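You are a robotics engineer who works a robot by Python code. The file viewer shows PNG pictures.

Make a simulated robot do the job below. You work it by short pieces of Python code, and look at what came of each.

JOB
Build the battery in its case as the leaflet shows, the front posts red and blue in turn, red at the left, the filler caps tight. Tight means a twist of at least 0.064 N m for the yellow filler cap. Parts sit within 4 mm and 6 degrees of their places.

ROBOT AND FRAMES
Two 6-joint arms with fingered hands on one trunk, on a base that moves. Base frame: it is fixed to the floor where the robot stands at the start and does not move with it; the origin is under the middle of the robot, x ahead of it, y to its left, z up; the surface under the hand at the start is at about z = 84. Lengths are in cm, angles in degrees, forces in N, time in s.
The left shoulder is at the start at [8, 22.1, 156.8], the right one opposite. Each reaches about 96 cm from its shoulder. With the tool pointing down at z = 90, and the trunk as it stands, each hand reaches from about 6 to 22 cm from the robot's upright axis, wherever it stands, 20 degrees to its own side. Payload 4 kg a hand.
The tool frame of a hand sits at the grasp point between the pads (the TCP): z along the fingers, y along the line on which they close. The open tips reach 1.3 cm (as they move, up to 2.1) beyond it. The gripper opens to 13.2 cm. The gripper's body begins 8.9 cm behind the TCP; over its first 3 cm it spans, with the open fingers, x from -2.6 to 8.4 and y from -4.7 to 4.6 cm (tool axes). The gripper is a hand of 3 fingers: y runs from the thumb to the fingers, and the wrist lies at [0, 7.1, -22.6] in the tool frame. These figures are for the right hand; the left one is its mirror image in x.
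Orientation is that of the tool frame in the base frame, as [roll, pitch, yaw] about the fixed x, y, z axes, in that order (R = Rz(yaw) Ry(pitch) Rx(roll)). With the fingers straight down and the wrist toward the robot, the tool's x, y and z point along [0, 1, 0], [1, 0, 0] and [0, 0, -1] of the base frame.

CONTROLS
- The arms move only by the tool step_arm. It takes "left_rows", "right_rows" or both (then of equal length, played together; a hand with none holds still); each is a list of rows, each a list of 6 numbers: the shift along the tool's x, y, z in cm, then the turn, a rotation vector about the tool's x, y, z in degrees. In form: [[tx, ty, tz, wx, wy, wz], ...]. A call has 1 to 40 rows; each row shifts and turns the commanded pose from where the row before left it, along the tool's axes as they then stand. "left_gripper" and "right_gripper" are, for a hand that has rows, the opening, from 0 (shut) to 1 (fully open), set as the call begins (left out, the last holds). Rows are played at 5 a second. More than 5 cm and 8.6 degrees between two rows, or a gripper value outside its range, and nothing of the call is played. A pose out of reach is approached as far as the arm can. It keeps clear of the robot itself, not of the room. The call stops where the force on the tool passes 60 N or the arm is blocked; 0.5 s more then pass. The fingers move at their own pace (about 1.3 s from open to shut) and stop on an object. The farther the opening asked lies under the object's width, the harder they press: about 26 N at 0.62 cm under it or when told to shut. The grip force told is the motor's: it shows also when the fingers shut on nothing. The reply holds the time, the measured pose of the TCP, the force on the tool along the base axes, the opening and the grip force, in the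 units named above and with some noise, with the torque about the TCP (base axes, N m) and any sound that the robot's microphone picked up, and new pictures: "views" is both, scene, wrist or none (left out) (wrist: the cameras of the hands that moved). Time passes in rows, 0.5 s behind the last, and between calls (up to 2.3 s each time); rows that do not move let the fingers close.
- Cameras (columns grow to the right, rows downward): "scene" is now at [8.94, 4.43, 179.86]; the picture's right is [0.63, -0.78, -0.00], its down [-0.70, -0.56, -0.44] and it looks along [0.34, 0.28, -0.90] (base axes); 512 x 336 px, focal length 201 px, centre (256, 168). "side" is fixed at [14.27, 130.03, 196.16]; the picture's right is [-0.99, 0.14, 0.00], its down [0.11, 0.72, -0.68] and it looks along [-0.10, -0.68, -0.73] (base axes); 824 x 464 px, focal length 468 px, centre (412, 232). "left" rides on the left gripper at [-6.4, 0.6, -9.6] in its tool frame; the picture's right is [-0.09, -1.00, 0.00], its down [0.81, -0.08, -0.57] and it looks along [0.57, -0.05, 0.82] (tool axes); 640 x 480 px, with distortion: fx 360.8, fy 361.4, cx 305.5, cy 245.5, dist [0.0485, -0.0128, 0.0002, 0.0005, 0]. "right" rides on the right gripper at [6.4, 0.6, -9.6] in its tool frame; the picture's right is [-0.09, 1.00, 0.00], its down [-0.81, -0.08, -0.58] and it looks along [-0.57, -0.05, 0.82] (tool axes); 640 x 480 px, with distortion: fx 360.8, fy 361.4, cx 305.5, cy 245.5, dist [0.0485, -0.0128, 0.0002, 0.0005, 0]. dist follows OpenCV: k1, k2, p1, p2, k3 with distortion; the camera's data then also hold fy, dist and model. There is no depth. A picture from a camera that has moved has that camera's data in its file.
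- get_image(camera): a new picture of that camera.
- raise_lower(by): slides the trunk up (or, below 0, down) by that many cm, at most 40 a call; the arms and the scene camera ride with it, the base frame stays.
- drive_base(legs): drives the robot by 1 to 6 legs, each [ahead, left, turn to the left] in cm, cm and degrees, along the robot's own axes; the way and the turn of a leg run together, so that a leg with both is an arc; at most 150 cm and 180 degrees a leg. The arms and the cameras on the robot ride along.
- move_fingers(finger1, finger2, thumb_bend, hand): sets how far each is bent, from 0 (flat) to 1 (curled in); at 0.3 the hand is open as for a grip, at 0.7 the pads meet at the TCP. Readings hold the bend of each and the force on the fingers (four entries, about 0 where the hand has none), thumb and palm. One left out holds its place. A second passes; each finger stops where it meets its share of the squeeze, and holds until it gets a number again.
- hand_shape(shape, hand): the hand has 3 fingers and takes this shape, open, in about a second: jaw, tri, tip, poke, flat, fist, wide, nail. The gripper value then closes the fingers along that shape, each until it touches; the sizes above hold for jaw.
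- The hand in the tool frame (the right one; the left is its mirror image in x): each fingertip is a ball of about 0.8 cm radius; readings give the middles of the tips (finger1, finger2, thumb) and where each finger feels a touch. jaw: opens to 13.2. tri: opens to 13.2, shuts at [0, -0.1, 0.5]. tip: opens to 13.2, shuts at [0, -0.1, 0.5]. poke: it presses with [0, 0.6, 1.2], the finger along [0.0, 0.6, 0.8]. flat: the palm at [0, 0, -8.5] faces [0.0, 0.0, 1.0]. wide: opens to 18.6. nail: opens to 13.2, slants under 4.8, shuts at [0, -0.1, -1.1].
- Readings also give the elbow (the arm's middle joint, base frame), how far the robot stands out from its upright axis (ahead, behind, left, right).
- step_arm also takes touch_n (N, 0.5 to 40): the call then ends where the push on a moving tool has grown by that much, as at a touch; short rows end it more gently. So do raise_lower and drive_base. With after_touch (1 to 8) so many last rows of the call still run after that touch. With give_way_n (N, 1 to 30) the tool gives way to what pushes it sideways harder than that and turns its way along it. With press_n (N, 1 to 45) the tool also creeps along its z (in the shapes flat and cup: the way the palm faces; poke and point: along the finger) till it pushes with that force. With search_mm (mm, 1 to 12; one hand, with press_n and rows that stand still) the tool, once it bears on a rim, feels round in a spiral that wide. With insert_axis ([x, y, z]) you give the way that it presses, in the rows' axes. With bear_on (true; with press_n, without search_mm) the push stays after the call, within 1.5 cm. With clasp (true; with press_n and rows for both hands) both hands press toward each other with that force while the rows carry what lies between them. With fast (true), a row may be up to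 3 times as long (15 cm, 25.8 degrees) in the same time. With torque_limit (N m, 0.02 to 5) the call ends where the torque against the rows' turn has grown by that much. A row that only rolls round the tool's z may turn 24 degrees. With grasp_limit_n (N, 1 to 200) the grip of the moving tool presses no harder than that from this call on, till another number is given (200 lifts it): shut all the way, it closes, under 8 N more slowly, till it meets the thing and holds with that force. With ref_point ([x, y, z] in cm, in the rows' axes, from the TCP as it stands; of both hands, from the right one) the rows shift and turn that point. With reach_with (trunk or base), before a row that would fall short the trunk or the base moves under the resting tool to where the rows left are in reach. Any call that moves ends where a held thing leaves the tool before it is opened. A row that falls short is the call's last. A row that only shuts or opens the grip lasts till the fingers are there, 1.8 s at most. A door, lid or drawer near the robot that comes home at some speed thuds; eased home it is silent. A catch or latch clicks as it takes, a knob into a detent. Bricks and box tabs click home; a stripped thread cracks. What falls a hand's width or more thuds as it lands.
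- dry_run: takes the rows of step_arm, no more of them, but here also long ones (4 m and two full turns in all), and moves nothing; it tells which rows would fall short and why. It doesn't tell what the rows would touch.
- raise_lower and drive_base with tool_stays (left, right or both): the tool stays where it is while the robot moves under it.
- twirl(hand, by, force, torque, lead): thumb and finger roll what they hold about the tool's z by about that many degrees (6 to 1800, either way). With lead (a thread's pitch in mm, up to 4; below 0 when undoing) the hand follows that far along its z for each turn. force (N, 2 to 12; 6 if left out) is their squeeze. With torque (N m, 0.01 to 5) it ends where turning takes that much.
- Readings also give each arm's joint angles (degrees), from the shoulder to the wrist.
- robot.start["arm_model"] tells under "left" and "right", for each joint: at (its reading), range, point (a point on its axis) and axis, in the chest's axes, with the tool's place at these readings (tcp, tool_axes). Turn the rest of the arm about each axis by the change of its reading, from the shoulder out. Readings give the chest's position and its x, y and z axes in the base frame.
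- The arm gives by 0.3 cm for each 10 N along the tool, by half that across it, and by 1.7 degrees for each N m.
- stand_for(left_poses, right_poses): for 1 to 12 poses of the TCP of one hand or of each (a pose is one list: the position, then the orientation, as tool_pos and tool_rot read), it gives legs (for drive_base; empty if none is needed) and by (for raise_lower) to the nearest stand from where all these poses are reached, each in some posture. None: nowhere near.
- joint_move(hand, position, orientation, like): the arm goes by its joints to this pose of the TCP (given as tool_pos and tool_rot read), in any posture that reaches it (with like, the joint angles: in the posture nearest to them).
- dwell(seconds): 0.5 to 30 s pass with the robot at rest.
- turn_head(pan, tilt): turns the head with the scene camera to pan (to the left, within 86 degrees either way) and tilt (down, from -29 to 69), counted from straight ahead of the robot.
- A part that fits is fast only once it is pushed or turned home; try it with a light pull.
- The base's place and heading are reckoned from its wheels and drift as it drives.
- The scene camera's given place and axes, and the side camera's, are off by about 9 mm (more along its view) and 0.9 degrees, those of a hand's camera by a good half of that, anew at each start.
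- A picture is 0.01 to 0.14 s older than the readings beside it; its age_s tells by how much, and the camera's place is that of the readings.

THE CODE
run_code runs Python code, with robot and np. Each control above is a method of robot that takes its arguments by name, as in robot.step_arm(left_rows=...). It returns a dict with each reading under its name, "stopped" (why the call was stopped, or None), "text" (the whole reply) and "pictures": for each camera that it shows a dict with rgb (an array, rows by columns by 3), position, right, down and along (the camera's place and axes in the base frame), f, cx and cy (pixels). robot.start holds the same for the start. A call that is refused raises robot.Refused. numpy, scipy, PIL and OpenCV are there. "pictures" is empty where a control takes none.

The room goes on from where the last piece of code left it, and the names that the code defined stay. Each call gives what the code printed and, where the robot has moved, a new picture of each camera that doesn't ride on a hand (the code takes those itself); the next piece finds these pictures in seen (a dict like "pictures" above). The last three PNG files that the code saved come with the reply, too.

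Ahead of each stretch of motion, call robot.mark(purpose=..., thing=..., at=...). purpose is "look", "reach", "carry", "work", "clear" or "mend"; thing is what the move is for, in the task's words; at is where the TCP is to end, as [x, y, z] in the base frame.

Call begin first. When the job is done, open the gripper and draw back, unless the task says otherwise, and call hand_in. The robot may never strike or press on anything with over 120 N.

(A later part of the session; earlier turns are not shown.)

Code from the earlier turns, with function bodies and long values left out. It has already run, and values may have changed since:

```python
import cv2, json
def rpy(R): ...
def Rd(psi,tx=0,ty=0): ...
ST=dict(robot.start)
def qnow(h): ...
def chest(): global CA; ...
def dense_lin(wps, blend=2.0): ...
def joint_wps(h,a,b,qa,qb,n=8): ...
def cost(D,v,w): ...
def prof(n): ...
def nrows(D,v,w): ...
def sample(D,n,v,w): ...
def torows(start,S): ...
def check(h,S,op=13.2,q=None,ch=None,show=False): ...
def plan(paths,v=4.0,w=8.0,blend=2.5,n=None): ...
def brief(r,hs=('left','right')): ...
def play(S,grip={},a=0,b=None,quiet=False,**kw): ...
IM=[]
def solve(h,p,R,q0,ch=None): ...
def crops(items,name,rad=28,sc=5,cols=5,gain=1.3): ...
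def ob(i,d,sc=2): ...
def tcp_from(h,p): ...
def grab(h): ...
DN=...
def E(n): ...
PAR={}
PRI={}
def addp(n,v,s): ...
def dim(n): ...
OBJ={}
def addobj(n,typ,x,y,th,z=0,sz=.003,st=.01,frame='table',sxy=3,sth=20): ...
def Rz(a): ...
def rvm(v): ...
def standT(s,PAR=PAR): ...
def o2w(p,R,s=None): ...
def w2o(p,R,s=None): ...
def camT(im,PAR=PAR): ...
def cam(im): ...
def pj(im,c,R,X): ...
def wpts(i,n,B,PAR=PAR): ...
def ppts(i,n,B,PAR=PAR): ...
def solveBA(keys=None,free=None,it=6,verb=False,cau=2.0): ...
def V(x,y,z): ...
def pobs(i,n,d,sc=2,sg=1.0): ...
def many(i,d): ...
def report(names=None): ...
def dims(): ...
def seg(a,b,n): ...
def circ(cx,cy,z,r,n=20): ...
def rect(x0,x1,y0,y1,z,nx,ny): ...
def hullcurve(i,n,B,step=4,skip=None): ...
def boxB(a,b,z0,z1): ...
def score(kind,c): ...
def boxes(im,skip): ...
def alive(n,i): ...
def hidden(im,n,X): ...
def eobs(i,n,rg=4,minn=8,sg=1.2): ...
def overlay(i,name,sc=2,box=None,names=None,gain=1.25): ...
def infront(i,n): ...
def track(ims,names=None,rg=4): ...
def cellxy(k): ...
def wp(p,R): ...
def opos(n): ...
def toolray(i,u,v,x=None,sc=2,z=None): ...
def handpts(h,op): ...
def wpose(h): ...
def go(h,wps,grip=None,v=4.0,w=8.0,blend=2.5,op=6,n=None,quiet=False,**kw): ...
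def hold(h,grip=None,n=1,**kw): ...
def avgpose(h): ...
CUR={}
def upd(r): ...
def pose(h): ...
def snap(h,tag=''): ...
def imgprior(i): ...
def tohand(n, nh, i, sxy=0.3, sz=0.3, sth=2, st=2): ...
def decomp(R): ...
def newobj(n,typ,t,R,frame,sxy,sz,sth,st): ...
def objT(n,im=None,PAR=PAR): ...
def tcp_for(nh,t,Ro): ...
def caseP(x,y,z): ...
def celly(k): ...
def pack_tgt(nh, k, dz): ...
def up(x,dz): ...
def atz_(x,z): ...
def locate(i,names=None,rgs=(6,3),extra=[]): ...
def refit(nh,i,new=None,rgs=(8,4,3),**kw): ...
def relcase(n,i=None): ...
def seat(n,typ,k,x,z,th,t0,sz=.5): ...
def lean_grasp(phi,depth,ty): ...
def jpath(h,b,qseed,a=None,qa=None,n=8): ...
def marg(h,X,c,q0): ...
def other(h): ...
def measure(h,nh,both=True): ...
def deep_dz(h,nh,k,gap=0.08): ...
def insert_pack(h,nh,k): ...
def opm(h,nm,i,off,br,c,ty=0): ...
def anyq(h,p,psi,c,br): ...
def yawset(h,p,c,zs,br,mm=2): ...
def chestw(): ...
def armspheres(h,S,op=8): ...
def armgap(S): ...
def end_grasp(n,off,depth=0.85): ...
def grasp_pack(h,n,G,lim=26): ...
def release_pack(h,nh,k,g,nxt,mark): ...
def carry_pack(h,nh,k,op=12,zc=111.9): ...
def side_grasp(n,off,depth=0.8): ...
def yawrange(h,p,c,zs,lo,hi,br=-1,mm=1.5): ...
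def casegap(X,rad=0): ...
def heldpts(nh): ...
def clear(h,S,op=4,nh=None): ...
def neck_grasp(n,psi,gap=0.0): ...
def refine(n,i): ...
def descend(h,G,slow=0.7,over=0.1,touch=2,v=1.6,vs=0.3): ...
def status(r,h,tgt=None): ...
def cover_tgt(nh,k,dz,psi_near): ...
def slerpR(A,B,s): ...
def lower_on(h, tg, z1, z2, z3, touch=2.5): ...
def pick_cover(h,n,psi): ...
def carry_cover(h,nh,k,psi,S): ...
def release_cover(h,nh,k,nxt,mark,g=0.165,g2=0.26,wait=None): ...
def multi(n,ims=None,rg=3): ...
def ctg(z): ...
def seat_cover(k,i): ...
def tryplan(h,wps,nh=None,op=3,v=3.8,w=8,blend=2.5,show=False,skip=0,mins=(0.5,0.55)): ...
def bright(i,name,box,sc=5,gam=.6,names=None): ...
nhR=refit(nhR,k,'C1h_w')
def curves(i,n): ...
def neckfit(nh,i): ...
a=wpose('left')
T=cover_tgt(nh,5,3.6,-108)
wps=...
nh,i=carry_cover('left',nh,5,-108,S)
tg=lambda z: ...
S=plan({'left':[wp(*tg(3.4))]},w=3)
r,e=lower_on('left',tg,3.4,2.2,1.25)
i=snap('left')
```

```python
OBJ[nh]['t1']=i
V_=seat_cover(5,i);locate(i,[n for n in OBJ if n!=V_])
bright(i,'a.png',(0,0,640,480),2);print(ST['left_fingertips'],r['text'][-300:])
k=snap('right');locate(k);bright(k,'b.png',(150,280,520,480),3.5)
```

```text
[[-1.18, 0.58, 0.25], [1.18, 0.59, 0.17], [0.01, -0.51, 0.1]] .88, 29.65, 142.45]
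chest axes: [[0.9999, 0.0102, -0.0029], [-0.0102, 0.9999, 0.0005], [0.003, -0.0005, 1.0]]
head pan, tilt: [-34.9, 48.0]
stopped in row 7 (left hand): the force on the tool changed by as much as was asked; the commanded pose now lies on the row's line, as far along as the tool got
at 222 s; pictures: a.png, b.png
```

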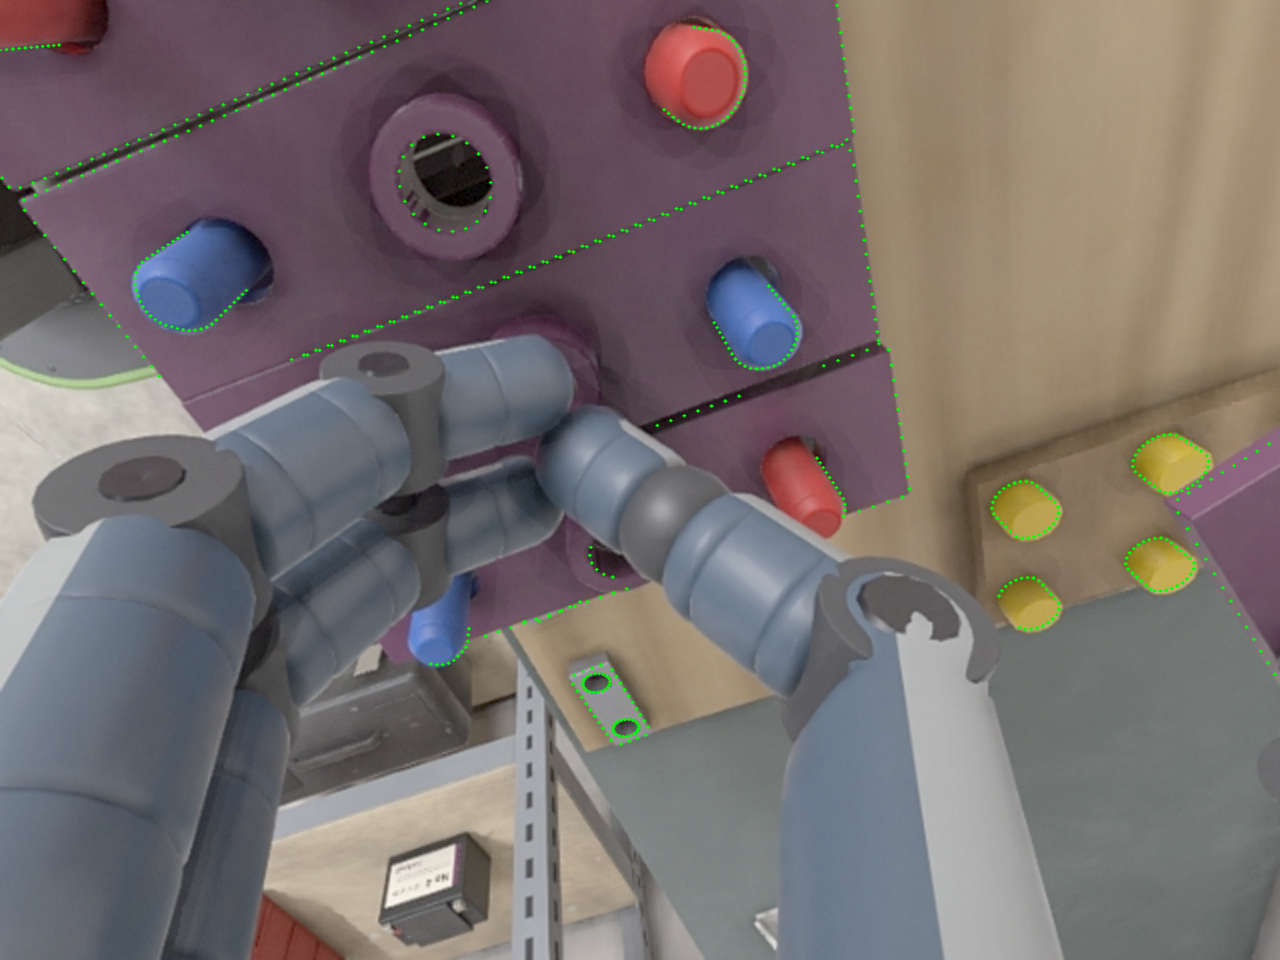

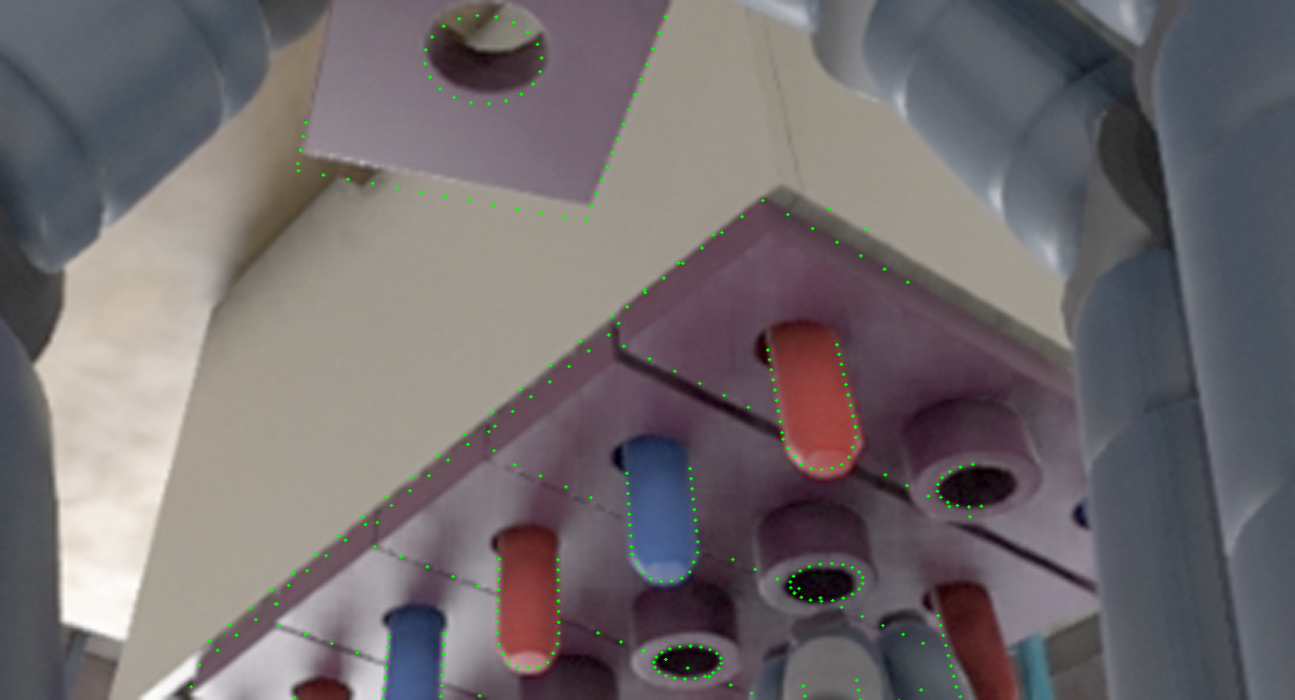

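```python
refit(V_,i,rgs=(4,3));print(*relcase(V_))
def covfit(nh,i,new):
    o=OBJ[nh];OBJ[new]=dict(o,t0=i,ref=i);OBJ[new].pop('t1',None);o['t1']=i;addp('O'+new,PAR['O'+nh],[.1,.06,.1,3,5,5]);nh=new
    tp=IM[i]['tips'];PRI['O'+nh][0][1]=-((tp[2,1]+1.77)+(tp[:2,1].mean()-1.3))/2;PRI['O'+nh][0][0]=0
    for rg in (14,10,6,4,3):
        if eobs(i,nh,rg)>=8: solveBA([('e',i,nh)],['O'+nh],it=4,cau=6 if rg>5 else 2)
    report(['O'+nh]);return nh
nhR=covfit(nhR,k,'C1h_x');print(ST['right_fingertips'],ST['right_finger forces']);bright(k,'a.png',(100,0,540,400),2.5)
a=wpose('left');t,th=opos('K5');b=wpose('right');T=cover_tgt(nhR,1,3.7,26);print(T[0],rpy(T[1]))
wl=[up(a,3),(np.r_[45,48,103.5],Rd(-62)),(np.r_[t[:2],95],Rd(th))]
wr=[(np.r_[62,25,104.3],slerpR(b[1],T[1],.3)),atz_(T,104.3),T]
Sl=plan({'left':[wp(*x) for x in wl]},blend=4)['left'];Sr=plan({'right':[wp(*x) for x in wr]},blend=3)['right']
n=len(Sl)+3;S={'left':Sl+[Sl[-1]]*(n-len(Sl)),'right':[pose('right')]*(n-len(Sr))+Sr}
print(n,check('left',S['left']),check('right',S['right']),clear('left',Sl[2:]),clear('right',Sr,3,nhR),armgap(S))
```

```text
OV5 [49.31 26.85 97.4   7.3   0.04  0.05] +- [0.04 0.05 0.08 0.38 0.58 0.54]
[ 0.05 -5.87 12.18] [0.08 0.04 0.05]
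OC1h_x [  0.11  -0.08  -1.95 160.96  -1.6   -0.55] +- [0.02 0.01 0.04 0.15 0.9  0.46]
[[1.21, 1.29, 0.38], [-1.16, 1.19, 0.47], [0.03, -1.67, 0.32]] [4.3, 2.8, 0.1, 0.1, 6.2, 0.1]
[ 47.17  42.53 102.89] [-178.4     0.55   26.26]
17 {'margin': np.float64(6.4), 'dq': np.float64(4.9), 'zmin': np.float64(93.7), 'wall': np.float64(27.2), 'q': array([   8.,  -12.,  130.,  -34.,  -95., -129.])} {'margin': np.float64(4.3), 'dq': np.float64(3.9), 'zmin': np.float64(100.6), 'wall': np.float64(13.2), 'q': array([ -35.,   23.,  101.,   44., -110.,  120.])} (np.float64(2.2), None) (np.float64(2.5), np.float64(0.8)) (np.float64(6.4), np.float64(28.5))
at 222 s; pictures: a.png
```

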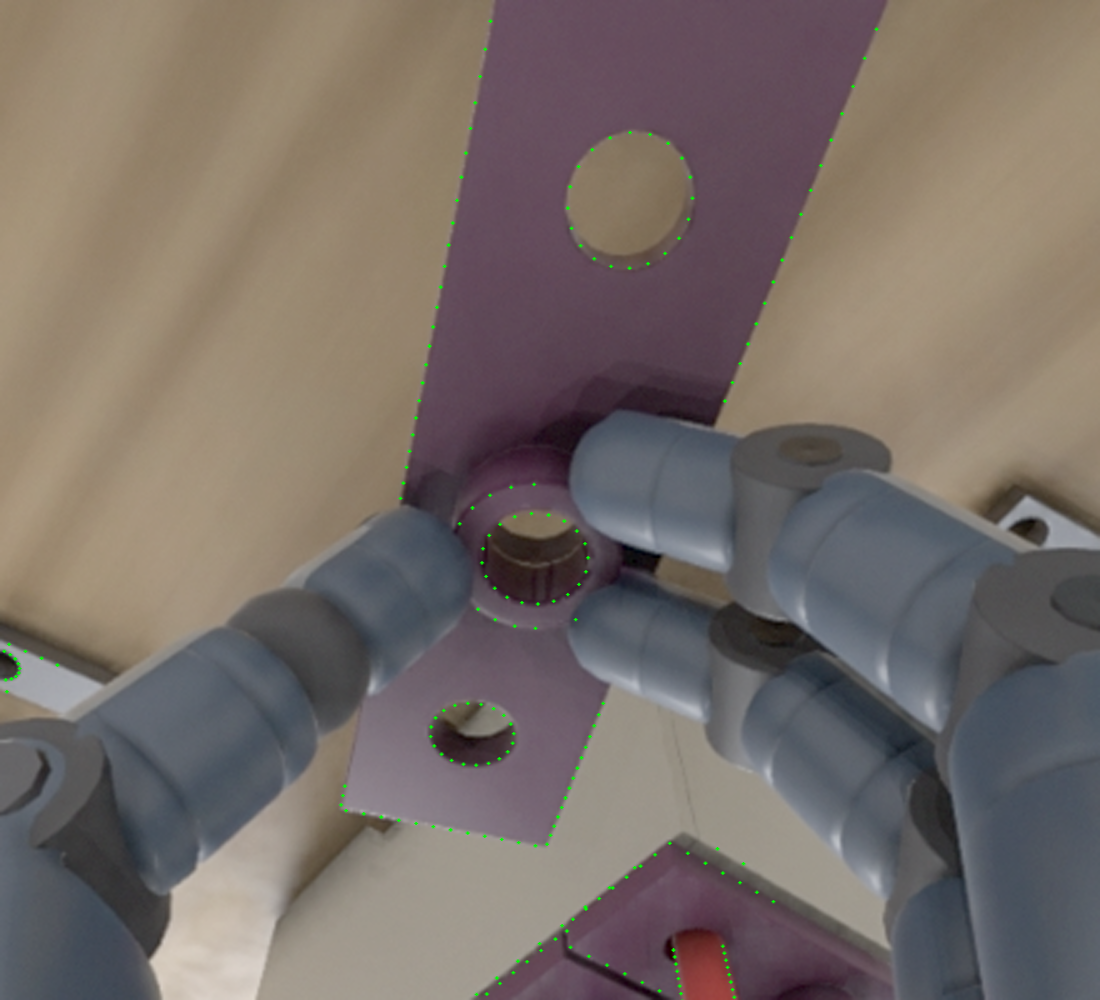

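```python
robot.mark(purpose='carry',thing='cover for cell 1',at=list(np.round(wp(*cover_tgt(nhR,1,0.2,26))[0],1)))
r=play(S,{'left':0.27})
i=snap('right','held');nh=covfit(nhR,i,'C1h_y');locate(i);print(*relcase(nh,i),celly(1),ST['right_fingertips']);bright(i,'a.png',(0,0,640,480),2)
```

```text
left pos [40.23, 62.82, 94.79] rot [-179.9, -0.2, -19.8] F [-0.9, -0.3, -0.2] M [0.0, 0.04, 0.0] w 3.48 g 0.0 q [   8.  -12.  130.  -34.  -94. -129.]
right pos [46.86, 42.57, 102.86] rot [-178.3, 0.5, 26.2] F [0.9, 0.9, 0.0] M [-0.01, 0.0, 0.01] w 1.59 g 9.2 q [ -35.   23.  101.   44. -110.  120.]
OC1h_y [  0.09  -0.09  -1.98 160.74  -2.77  -0.39] +- [0.03 0.01 0.04 0.14 1.11 0.51]
[-0.03 10.04 15.68] [179.6   -0.92  -0.21] 9.975973574284323 [[1.21, 1.29, 0.38], [-1.16, 1.19, 0.47], [0.03, -1.67, 0.32]]
at 227 s; pictures: scene, side, a.png
```

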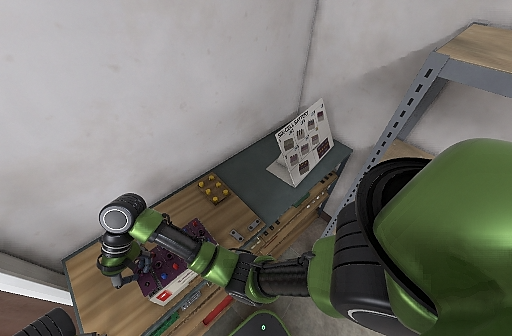

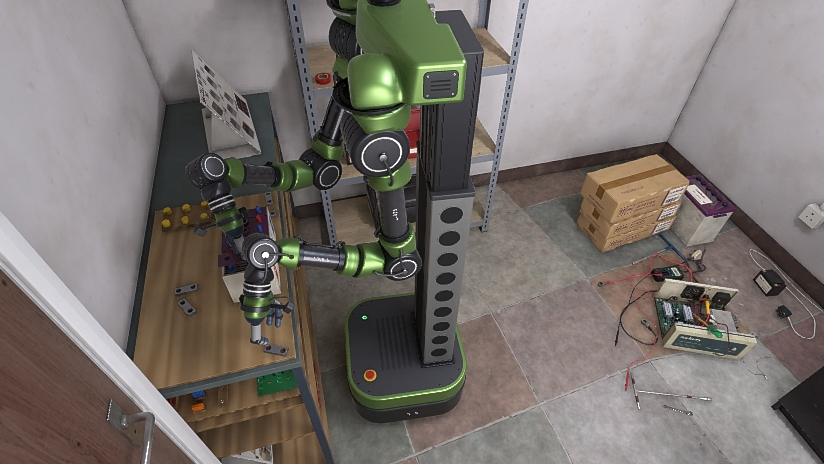

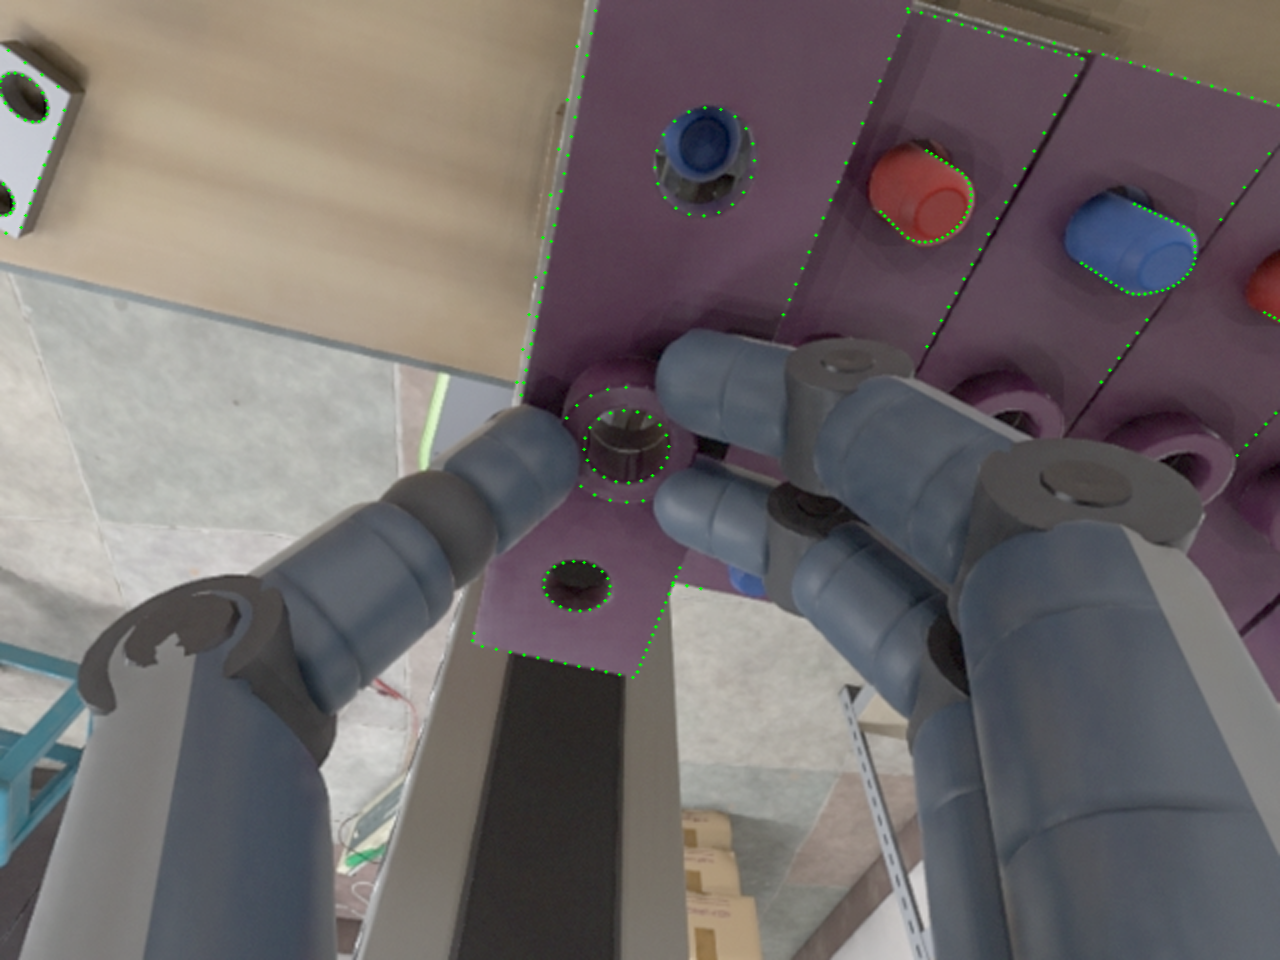

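```python
r,e=lower_on('right',lambda z:cover_tgt(nh,1,z,26),3.3,2.2,0.7)
assert e<1.0
t,_=opos('c1')
i=release_cover('right',nh,1,[(np.r_[60,30,104],Rd(-10)),(np.r_[t[0]+1,t[1],97],Rd(-55))],dict(purpose='clear',thing='cover on cell 1',at=[t[0]+1,t[1],97]))
bright(i,'a.png',(0,0,640,480),1.5)
j=snap('right','overcaps');locate(j);overlay(j,'b.png',1.5)
cw=chestw()
for tz in (143,145,146,147):
    c=[cw[0],cw[1],tz];print(tz,'K2',[round(anyq('left',[*PAR['OK2'][:2],z],16,c,-1)) for z in (85.8,87,89,91)],'K3',[round(anyq('left',[*PAR['OK3'][:2],z],11,c,-1)) for z in (85.8,89,92)],'K1',[round(anyq('left',[*PAR['OK1'][:2],z],-79,c,-1)) for z in (85.8,90)],'c6',yawrange('right',PAR['Oc6'],c,(87.3,),-90,-20),'c3',yawrange('right',PAR['Oc3'],c,(87.3,),-90,-20))
```

```text
right [ 47.34  42.5  100.08] rpy [-177.6    0.4   26.6] F [0.2, 0.2, 0.0] M [0.01, -0.02, 0.0] w 1.59 g 8.7 err [ 0.14 -0.    0.16] [-0.4 -0.2  0.1]
   right_touch [[0.72, 1.0, 0.51], [-0.72, 0.7, 0.5], [0.04, -1.02, 0.44]]
right [ 47.37  42.51 100.1 ] rpy [-177.6    0.3   26.5] F [-0.3, -0.6, -0.5] M [0.02, 0.02, 0.01] w 2.29 g 0.0
   right_mean force [0.06, -0.33, -0.27]
OV1 [47.39 42.44 97.48  7.23 -0.02  0.04] +- [0.04 0.02 0.06 0.17 0.53 0.39]
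V1 [ 0.1   9.84 12.26] [ 0.02 -0.02  0.05]
13 rows margin 5.1 wall 13.0 q [  3.  23.  90.  23. -81. 146.] case gap (hand, part) 2.1 None arms 8.0 22.0
right [67.69 10.25 96.85] rpy [-180.    -0.   -54.7] F [0.2, 0.1, -0.2] M [0.0, 0.01, 0.01] w 3.39 g 0.0 err [-0.1  -0.03 -0.15] [ 0.  -0.   0.3]
143 K2 [-3, -6, -10, -13] K3 [16, 9, 5] K1 [40, 34] c6 (-84, -42) c3 (-78, -30)
145 K2 [3, -1, -6, -10] K3 [21, 13, 8] K1 [43, 37] c6 (-84, -54) c3 (-81, -42)
146 K2 [6, 2, -3, -8] K3 [-99, 15, 9] K1 [40, 38] c6 (-84, -60) c3 (-81, -48)
147 K2 [10, 5, -1, -6] K3 [-99, 18, 11] K1 [37, 40] c6 (-84, -69) c3 (-81, -54)
at 235 s; pictures: scene, side, a.png, b.png
```

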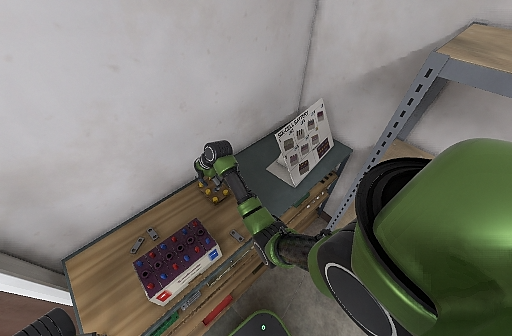

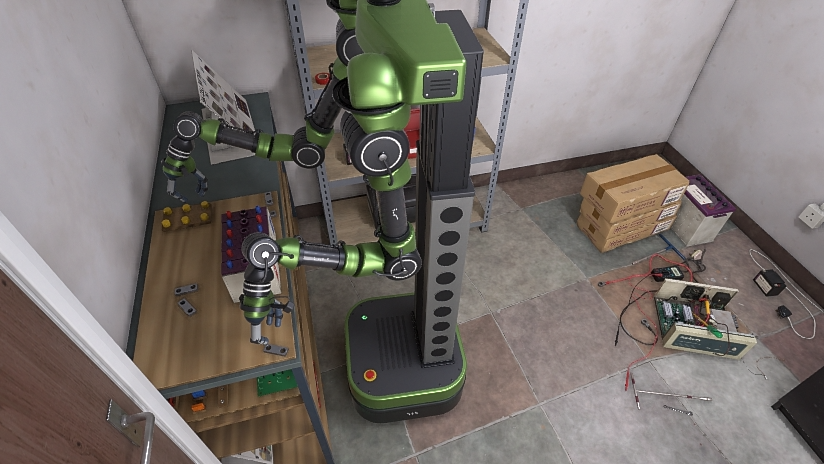

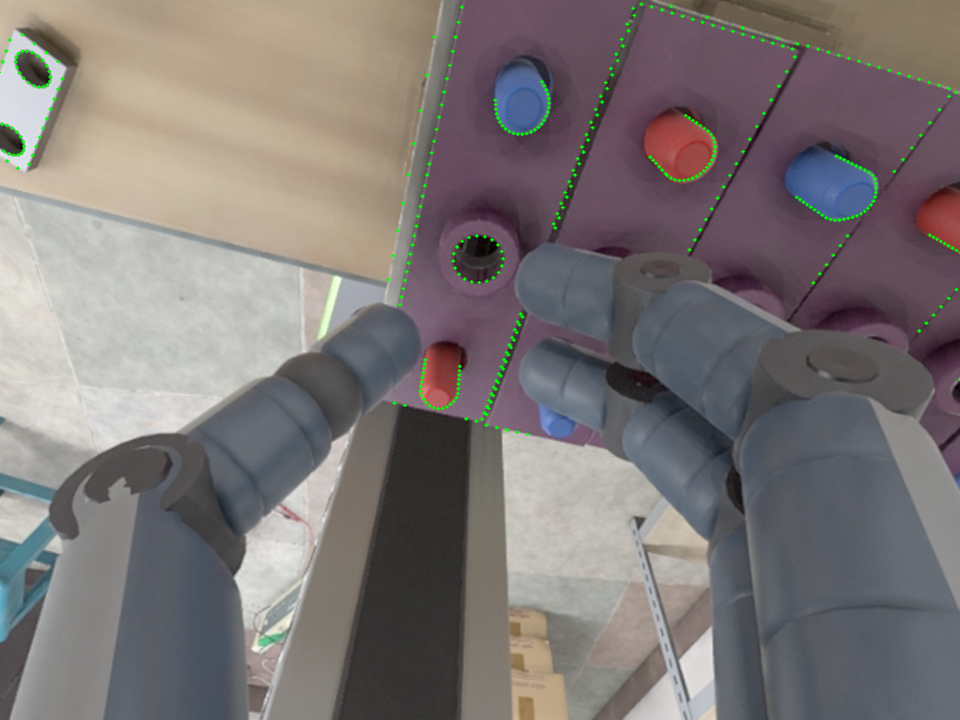

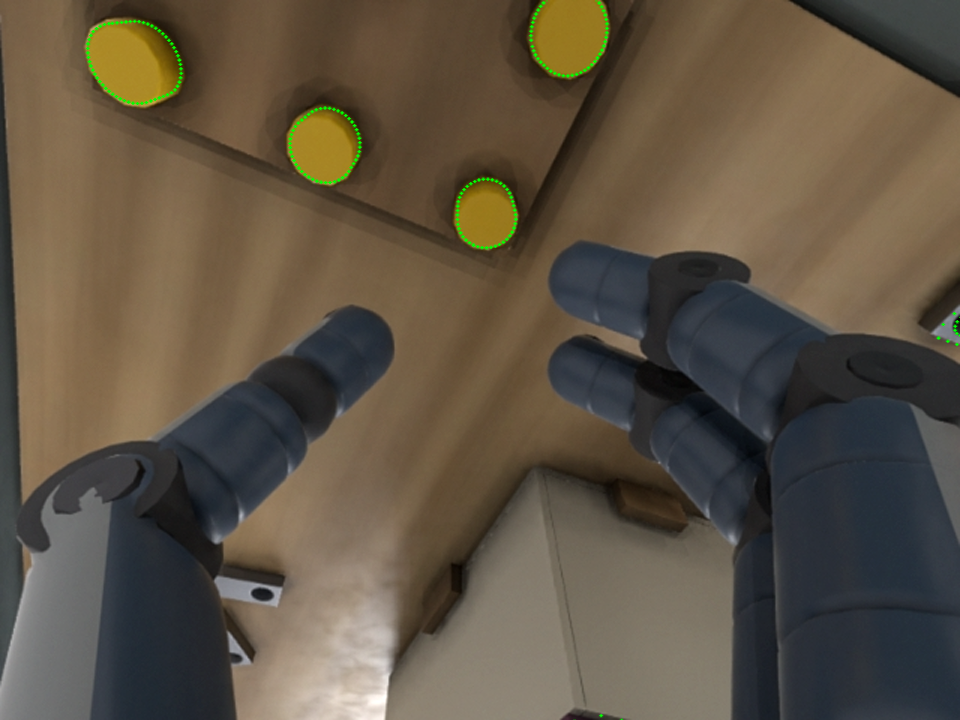

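```python
t,th=opos('K5')
robot.mark(purpose='reach',thing='link for the back posts 1 and 2',at=list(np.round(wp(t+[0,0,.3],np.eye(3))[0],1)))
r=upd(robot.hand_shape(shape='nail',hand='left'));print(ST['left_fingertips'],ST['left_width'],r['stopped'])
r=go('left',[(t+[0,0,4],Rd(th))],grip=3.3/13.2,v=1.2,op=13.2)
print(ST['left_fingertips'],ST['left_bend'])
i=snap('left','overK5');locate(i);refine('K5',i);bright(i,'a.png',(0,0,640,480),2,.8)
```

```text
[[-1.2, 7.27, 0.51], [1.18, 7.24, 0.59], [0.01, -7.37, 0.45]] 13.08 None
left [40.7  62.93 89.36] rpy [-179.9   -0.1  -20. ] F [-0.3, 0.5, -0.8] M [0.04, -0.02, 0.03] w 3.46 g 0.1 err [ 0.01 -0.04  0.14] [ 0.1 -0.1 -0.1]
[[-1.2, 2.54, -1.13], [1.19, 2.55, -1.01], [0.03, -2.58, -1.24]] [0.64, 0.64, 0.48]
OK5 [ 40.69  62.98   0.   -19.93   0.     0.  ] +- [0.01 0.01 0.   0.17 0.01 0.01]
I81 [-0.11  0.   -0.03 -0.    0.01  0.  ] +- [0.02 0.02 0.05 0.08 0.08 0.08]
at 238 s; pictures: scene, side, a.png
```

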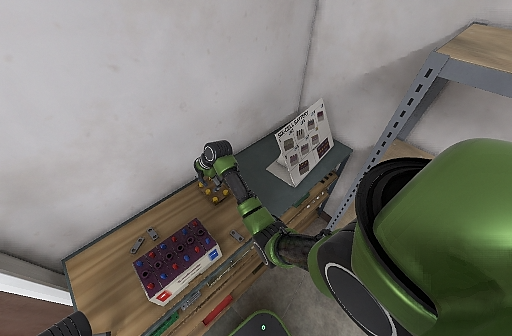

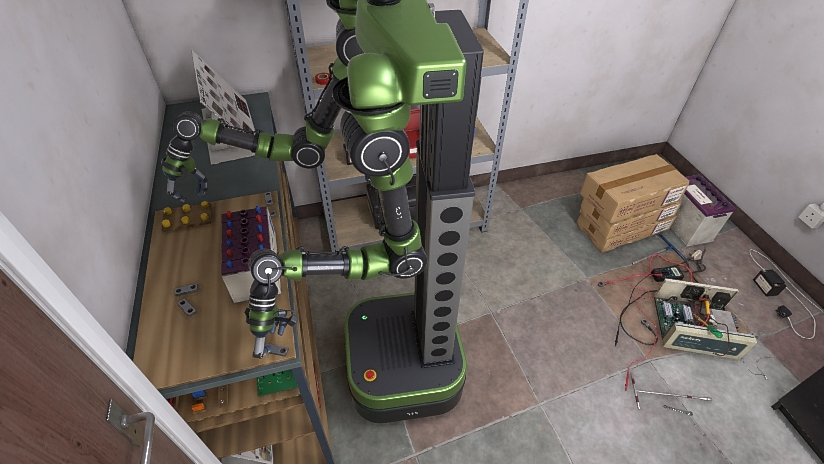

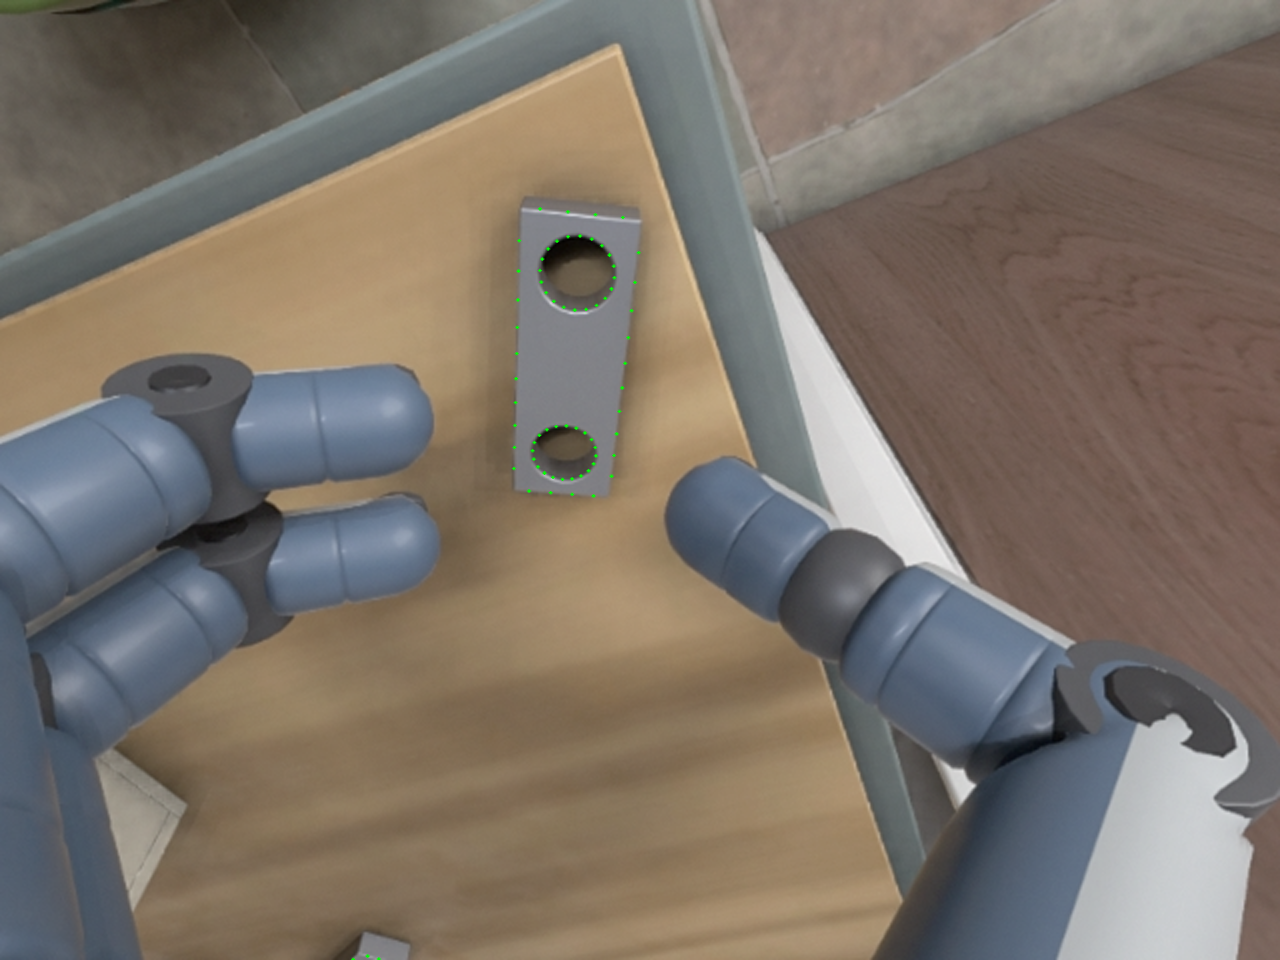

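```python
import inspect
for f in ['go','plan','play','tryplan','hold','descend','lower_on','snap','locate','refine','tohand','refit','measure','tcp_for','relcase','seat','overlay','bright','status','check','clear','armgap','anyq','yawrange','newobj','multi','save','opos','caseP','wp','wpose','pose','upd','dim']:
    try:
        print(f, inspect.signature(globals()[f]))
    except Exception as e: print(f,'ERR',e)
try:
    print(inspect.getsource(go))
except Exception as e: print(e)
print(status())
print(OBJ.keys())
print(OBJ['K5'])
print(ST.keys())
```

```text
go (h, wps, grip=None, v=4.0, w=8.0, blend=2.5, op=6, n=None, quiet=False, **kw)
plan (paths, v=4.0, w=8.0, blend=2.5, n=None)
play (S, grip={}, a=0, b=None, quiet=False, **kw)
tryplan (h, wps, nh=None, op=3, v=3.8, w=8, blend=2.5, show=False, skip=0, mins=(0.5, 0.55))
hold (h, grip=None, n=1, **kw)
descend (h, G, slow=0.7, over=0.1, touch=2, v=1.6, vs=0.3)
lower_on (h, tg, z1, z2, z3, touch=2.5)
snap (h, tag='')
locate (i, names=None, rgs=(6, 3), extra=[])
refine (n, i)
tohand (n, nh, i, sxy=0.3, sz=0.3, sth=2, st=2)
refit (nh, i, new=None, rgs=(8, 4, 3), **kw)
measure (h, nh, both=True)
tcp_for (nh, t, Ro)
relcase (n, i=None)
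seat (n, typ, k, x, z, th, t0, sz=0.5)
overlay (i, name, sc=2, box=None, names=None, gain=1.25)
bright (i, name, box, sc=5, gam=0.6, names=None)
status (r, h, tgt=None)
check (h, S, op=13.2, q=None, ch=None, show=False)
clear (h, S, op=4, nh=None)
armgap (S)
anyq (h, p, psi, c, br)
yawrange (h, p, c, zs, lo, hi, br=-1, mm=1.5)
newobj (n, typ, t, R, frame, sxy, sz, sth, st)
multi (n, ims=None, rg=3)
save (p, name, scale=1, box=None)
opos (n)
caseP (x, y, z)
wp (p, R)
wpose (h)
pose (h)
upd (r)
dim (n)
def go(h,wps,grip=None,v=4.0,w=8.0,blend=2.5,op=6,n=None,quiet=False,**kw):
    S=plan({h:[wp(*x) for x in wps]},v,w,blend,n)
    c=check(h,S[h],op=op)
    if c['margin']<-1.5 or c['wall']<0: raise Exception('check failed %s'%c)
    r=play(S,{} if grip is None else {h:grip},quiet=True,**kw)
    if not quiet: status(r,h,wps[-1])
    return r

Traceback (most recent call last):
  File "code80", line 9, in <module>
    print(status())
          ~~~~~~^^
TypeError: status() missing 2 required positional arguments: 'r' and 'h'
at 238 s; pictures: none, as the robot has not moved
```

```python
print(dict(zip(DN,np.round(PAR['D'],2))))
print(CUR,len(IM))
overlay(81,'a.png',2)
```

```text
{'one': np.float64(1.0), 'z0': np.float64(85.22), 'pa': np.float64(6.06), 'pb': np.float64(1.66), 'ph': np.float64(10.85), 'ps': np.float64(4.2), 'pr': np.float64(0.59), 'pt': np.float64(14.39), 'prt': np.float64(0.42), 'pc': np.float64(0.32), 'cl': np.float64(12.29), 'cw': np.float64(6.69), 'ch': np.float64(12.02), 'cwall': np.float64(0.48), 'cdiv': np.float64(0.41), 'cpitch': np.float64(3.99), 'vl': np.float64(6.57), 'vw': np.float64(1.89), 'vt': np.float64(0.61), 'vh': np.float64(0.69), 'vno': np.float64(1.2), 'vni': np.float64(0.69), 'vnh': np.float64(1.65), 'kl': np.float64(3.1), 'kw': np.float64(1.1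), 'kt': np.float64(0.69), 'kh': np.float64(0.7), 'ks': np.float64(2.0), 'yr': np.float64(1.04), 'yt': np.float64(2.34), 'yh': np.float64(1.37), 'vs': np.float64(4.2), 'phs': np.float64(11.5), 'cwe': np.float64(0.5)}
{'left': 81} 82
at 238 s; pictures: a.png
```

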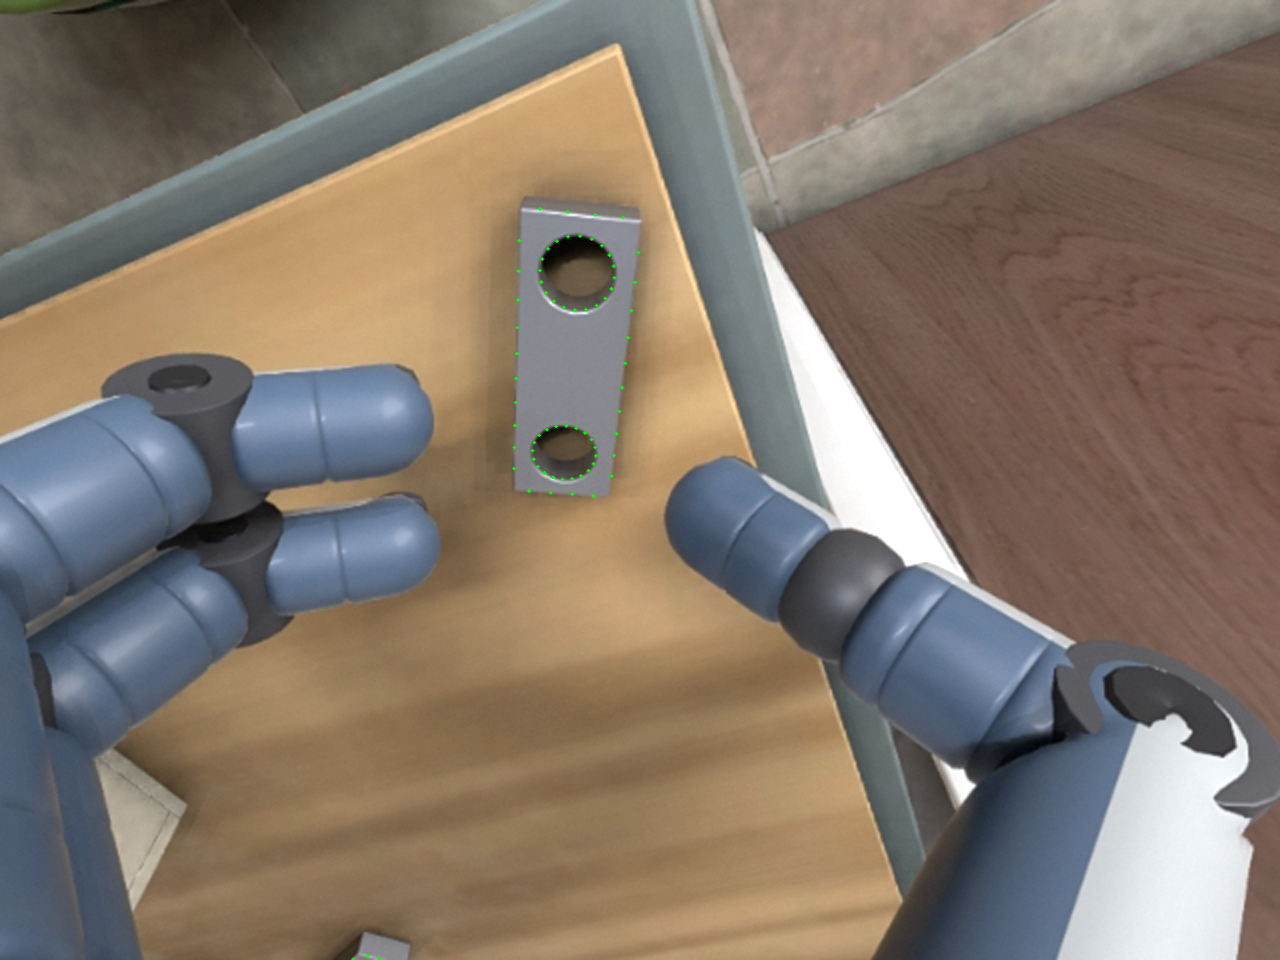

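```python
def px2w(i,uv,z):
    im=IM[i];c,Rc,_,_=camT(im)
    K=np.array([[360.8,0,305.5],[0,361.4,245.5],[0,0,1]]);d=np.array([0.0485,-0.0128,0.0002,0.0005,0])
    n=cv2.undistortPoints(np.array([[uv]],float),K,d)[0,0];v=Rc@np.r_[n,1];return c+v*(z-c[2])/v[2]
t,R=objT('K5')
for uv in [(310,22.5),(376.5,232.5),(440,435)]:
    X=px2w(81,uv,85.22);print(X,np.round(R.T@(X-t),2))
print(t,decomp(R),wpose('left'))
```

```text
[35.59 65.3  85.22] [-5.59  0.45 -0.  ]
[44.45 66.35 85.22] [ 2.38  4.45 -0.  ]
[63.99 68.46 85.22] [20.03 13.1  -0.  ]
[40.69 62.98 85.22] (np.float64(-19.931479907344805), np.float64(8.699515396194395e-05), np.float64(0.00013795495017332915)) (array([40.59, 62.94, 89.33]), array([[ 0.94, -0.34,  0.  ],
       [-0.34, -0.94,  0.  ],
       [ 0.  , -0.  , -1.  ]]))
at 238 s; pictures: none, as the robot has not moved
```

```python
Z0=float(dim('z0'))
def link_grasp(n,psi,z=0.3):
    t,th=opos(n); return np.array([t[0],t[1],Z0+z]),Rd(psi)
G=link_grasp('K5',-19.9)
S=plan({'left':[wp(*G)]},v=2.0);print(check('left',S['left']+[wp(*up(G,-.7))],op=3.4))
robot.mark(purpose='reach',thing='link for back posts 1-2',at=list(np.round(wp(*up(G,-.6))[0],1)))
r=play(S,quiet=True);status(r,'left',G)
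r=hold('left',None,4,press_n=3);print(ST['left_fingertips'],ST['left_finger forces'])
i=snap('left','onK5');locate(i,[m for m in OBJ if m!='K5']);overlay(i,'a.png',2)
```

```text
{'margin': np.float64(27.4), 'dq': np.float64(3.0), 'zmin': np.float64(83.5), 'wall': np.float64(34.0), 'q': array([   8.,  -15.,  116.,  -35.,  -80., -119.])}
left [40.72 63.12 85.47] rpy [-180.    -0.   -19.9] F [0.0, -0.6, 0.0] M [0.0, 0.0, 0.03] w 3.33 g 0.0 err [ 0.02  0.15 -0.05] [ 0. -0.  0.]
left [40.76 63.05 85.04] rpy [-180.    -0.   -19.9] F [0.8, 0.1, -0.1] M [-0.03, -0.02, -0.01] w 3.33 g 0.1
   left_mean force [0.13, 0.1, -0.04]
[[-1.2, 2.54, -1.13], [1.19, 2.55, -1.01], [0.03, -2.58, -1.24]] [0.0, 0.0, 0.0, 0.0, 0.0, 0.1]
at 240 s; pictures: scene, side, a.png
```

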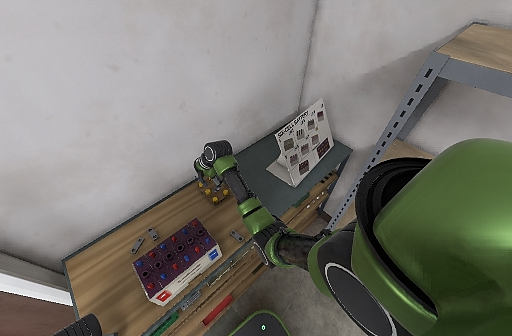

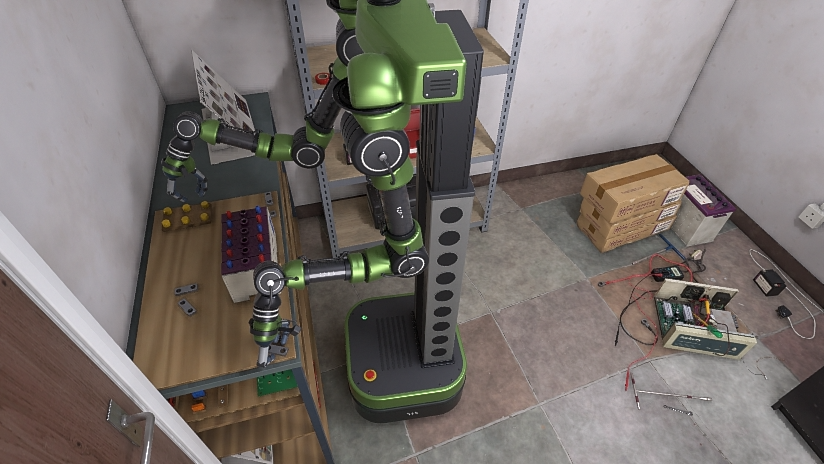

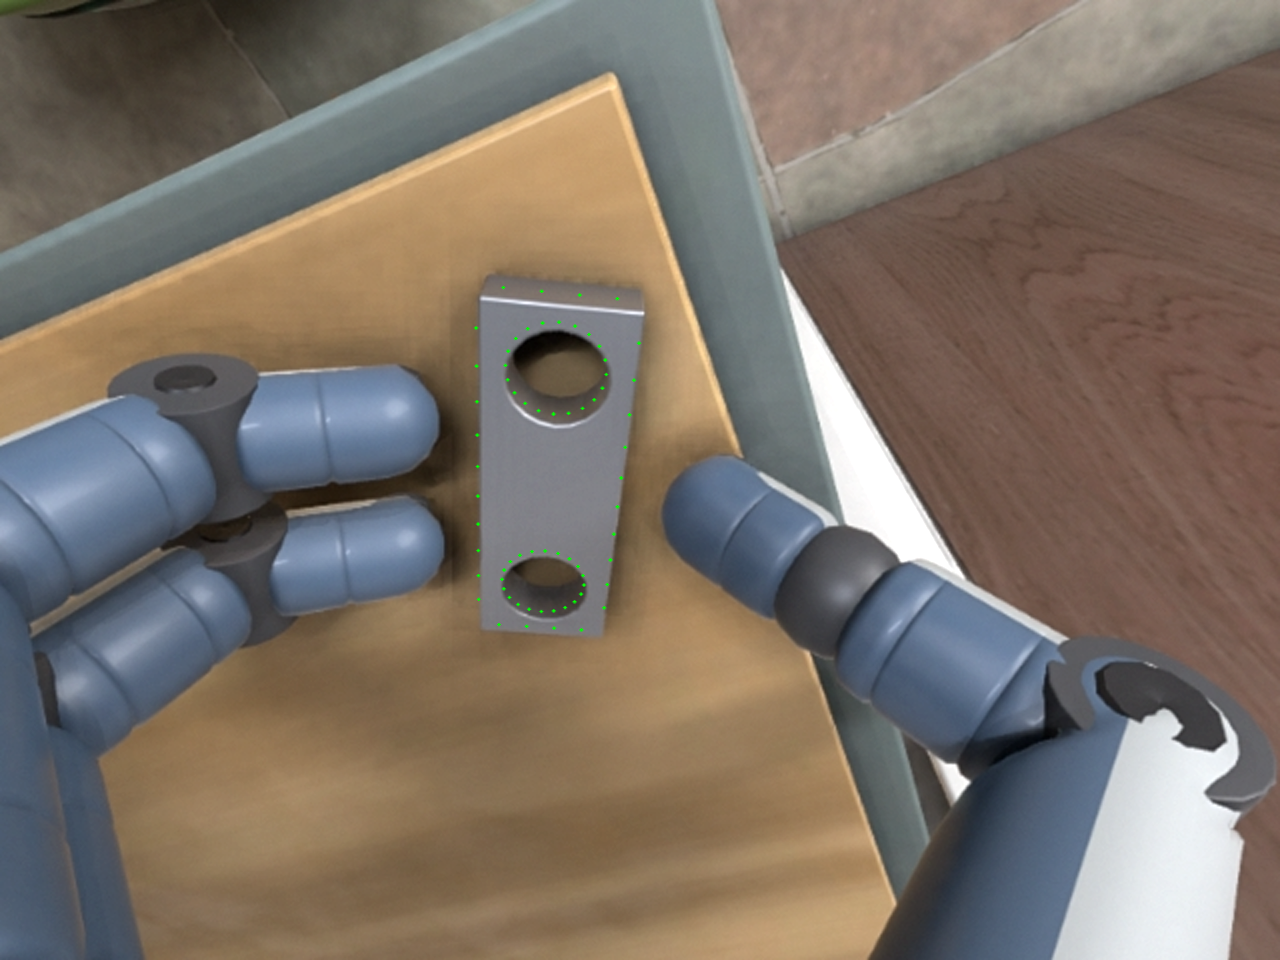

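```python
locate(i,['K5'],rgs=(10,6,3));print(wpose('left')[0],PAR['I%d'%i]);print(ST['text'])
overlay(i,'a.png',3,(150,100,450,360))
```

```text
[40.64 63.06 85.  ] [-0.12  0.   -0.04 -0.   -0.    0.  ]
t: 239.9
left_tool_pos: [40.42, 62.91, 85.03]
left_tool_rot: [-180.0, 0.0, -19.8]
left_wrist_force: [0.8, 0.1, -0.1]
left_mean force: [0.13, 0.1, -0.04]
left_moment: [-0.03, -0.02, -0.01]
left_width: 3.33
left_grip_force: 0.1
left_shape: nail
left_bend: [0.64, 0.64, 0.48]
left_finger forces: [0.0, 0.0, 0.0, 0.0, 0.0, 0.1]
left_fingertips: [[-1.2, 2.54, -1.13], [1.19, 2.55, -1.01], [0.03, -2.58, -1.24]]
left_joint angles: [8.7, -15.5, 0.0, 115.7, -34.8, -80.0, -119.0]
left_elbow: [3.77, 50.69, 105.33]
right_tool_pos: [67.56, 10.14, 96.85]
right_tool_rot: [-179.9, 0.0, -54.5]
right_wrist_force: [0.4, -0.4, 0.3]
right_mean force: [0.2, 0.01, 0.19]
right_moment: [0.0, -0.01, -0.01]
right_width: 3.39
right_grip_force: 0.2
right_shape: jaw
right_bend: [0.6, 0.6, 0.6]
right_finger forces: [0.1, 0.0, 0.0, 0.0, 0.1, 0.0]
right_fingertips: [[1.22, 2.48, 0.48], [-1.21, 2.42, 0.51], [0.04, -2.63, 0.48]]
right_joint angles: [2.3, 22.8, 0.0, 90.7, 23.2, -80.5, 145.8]
right_elbow: [28.58, 7.05, 109.26]
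left joints allow a turn about the tool's z of: [40.0, -50.0]
trunk travel left (down, up): [-67.8, 16.2]
robot x, y, heading: [2.57, 29.8, 0.6]
stands out: [71.0, 29.0, 40.7, 29.6]
chest position: [2.72, 29.62, 142.43]
chest axes: [[0.9999, 0.0102, -0.002], [-0.0102, 0.9999, 0.0], [0.002, 0.0, 1.0]]
head pan, tilt: [-34.9, 48.0]
at 240 s; pictures: a.png
```

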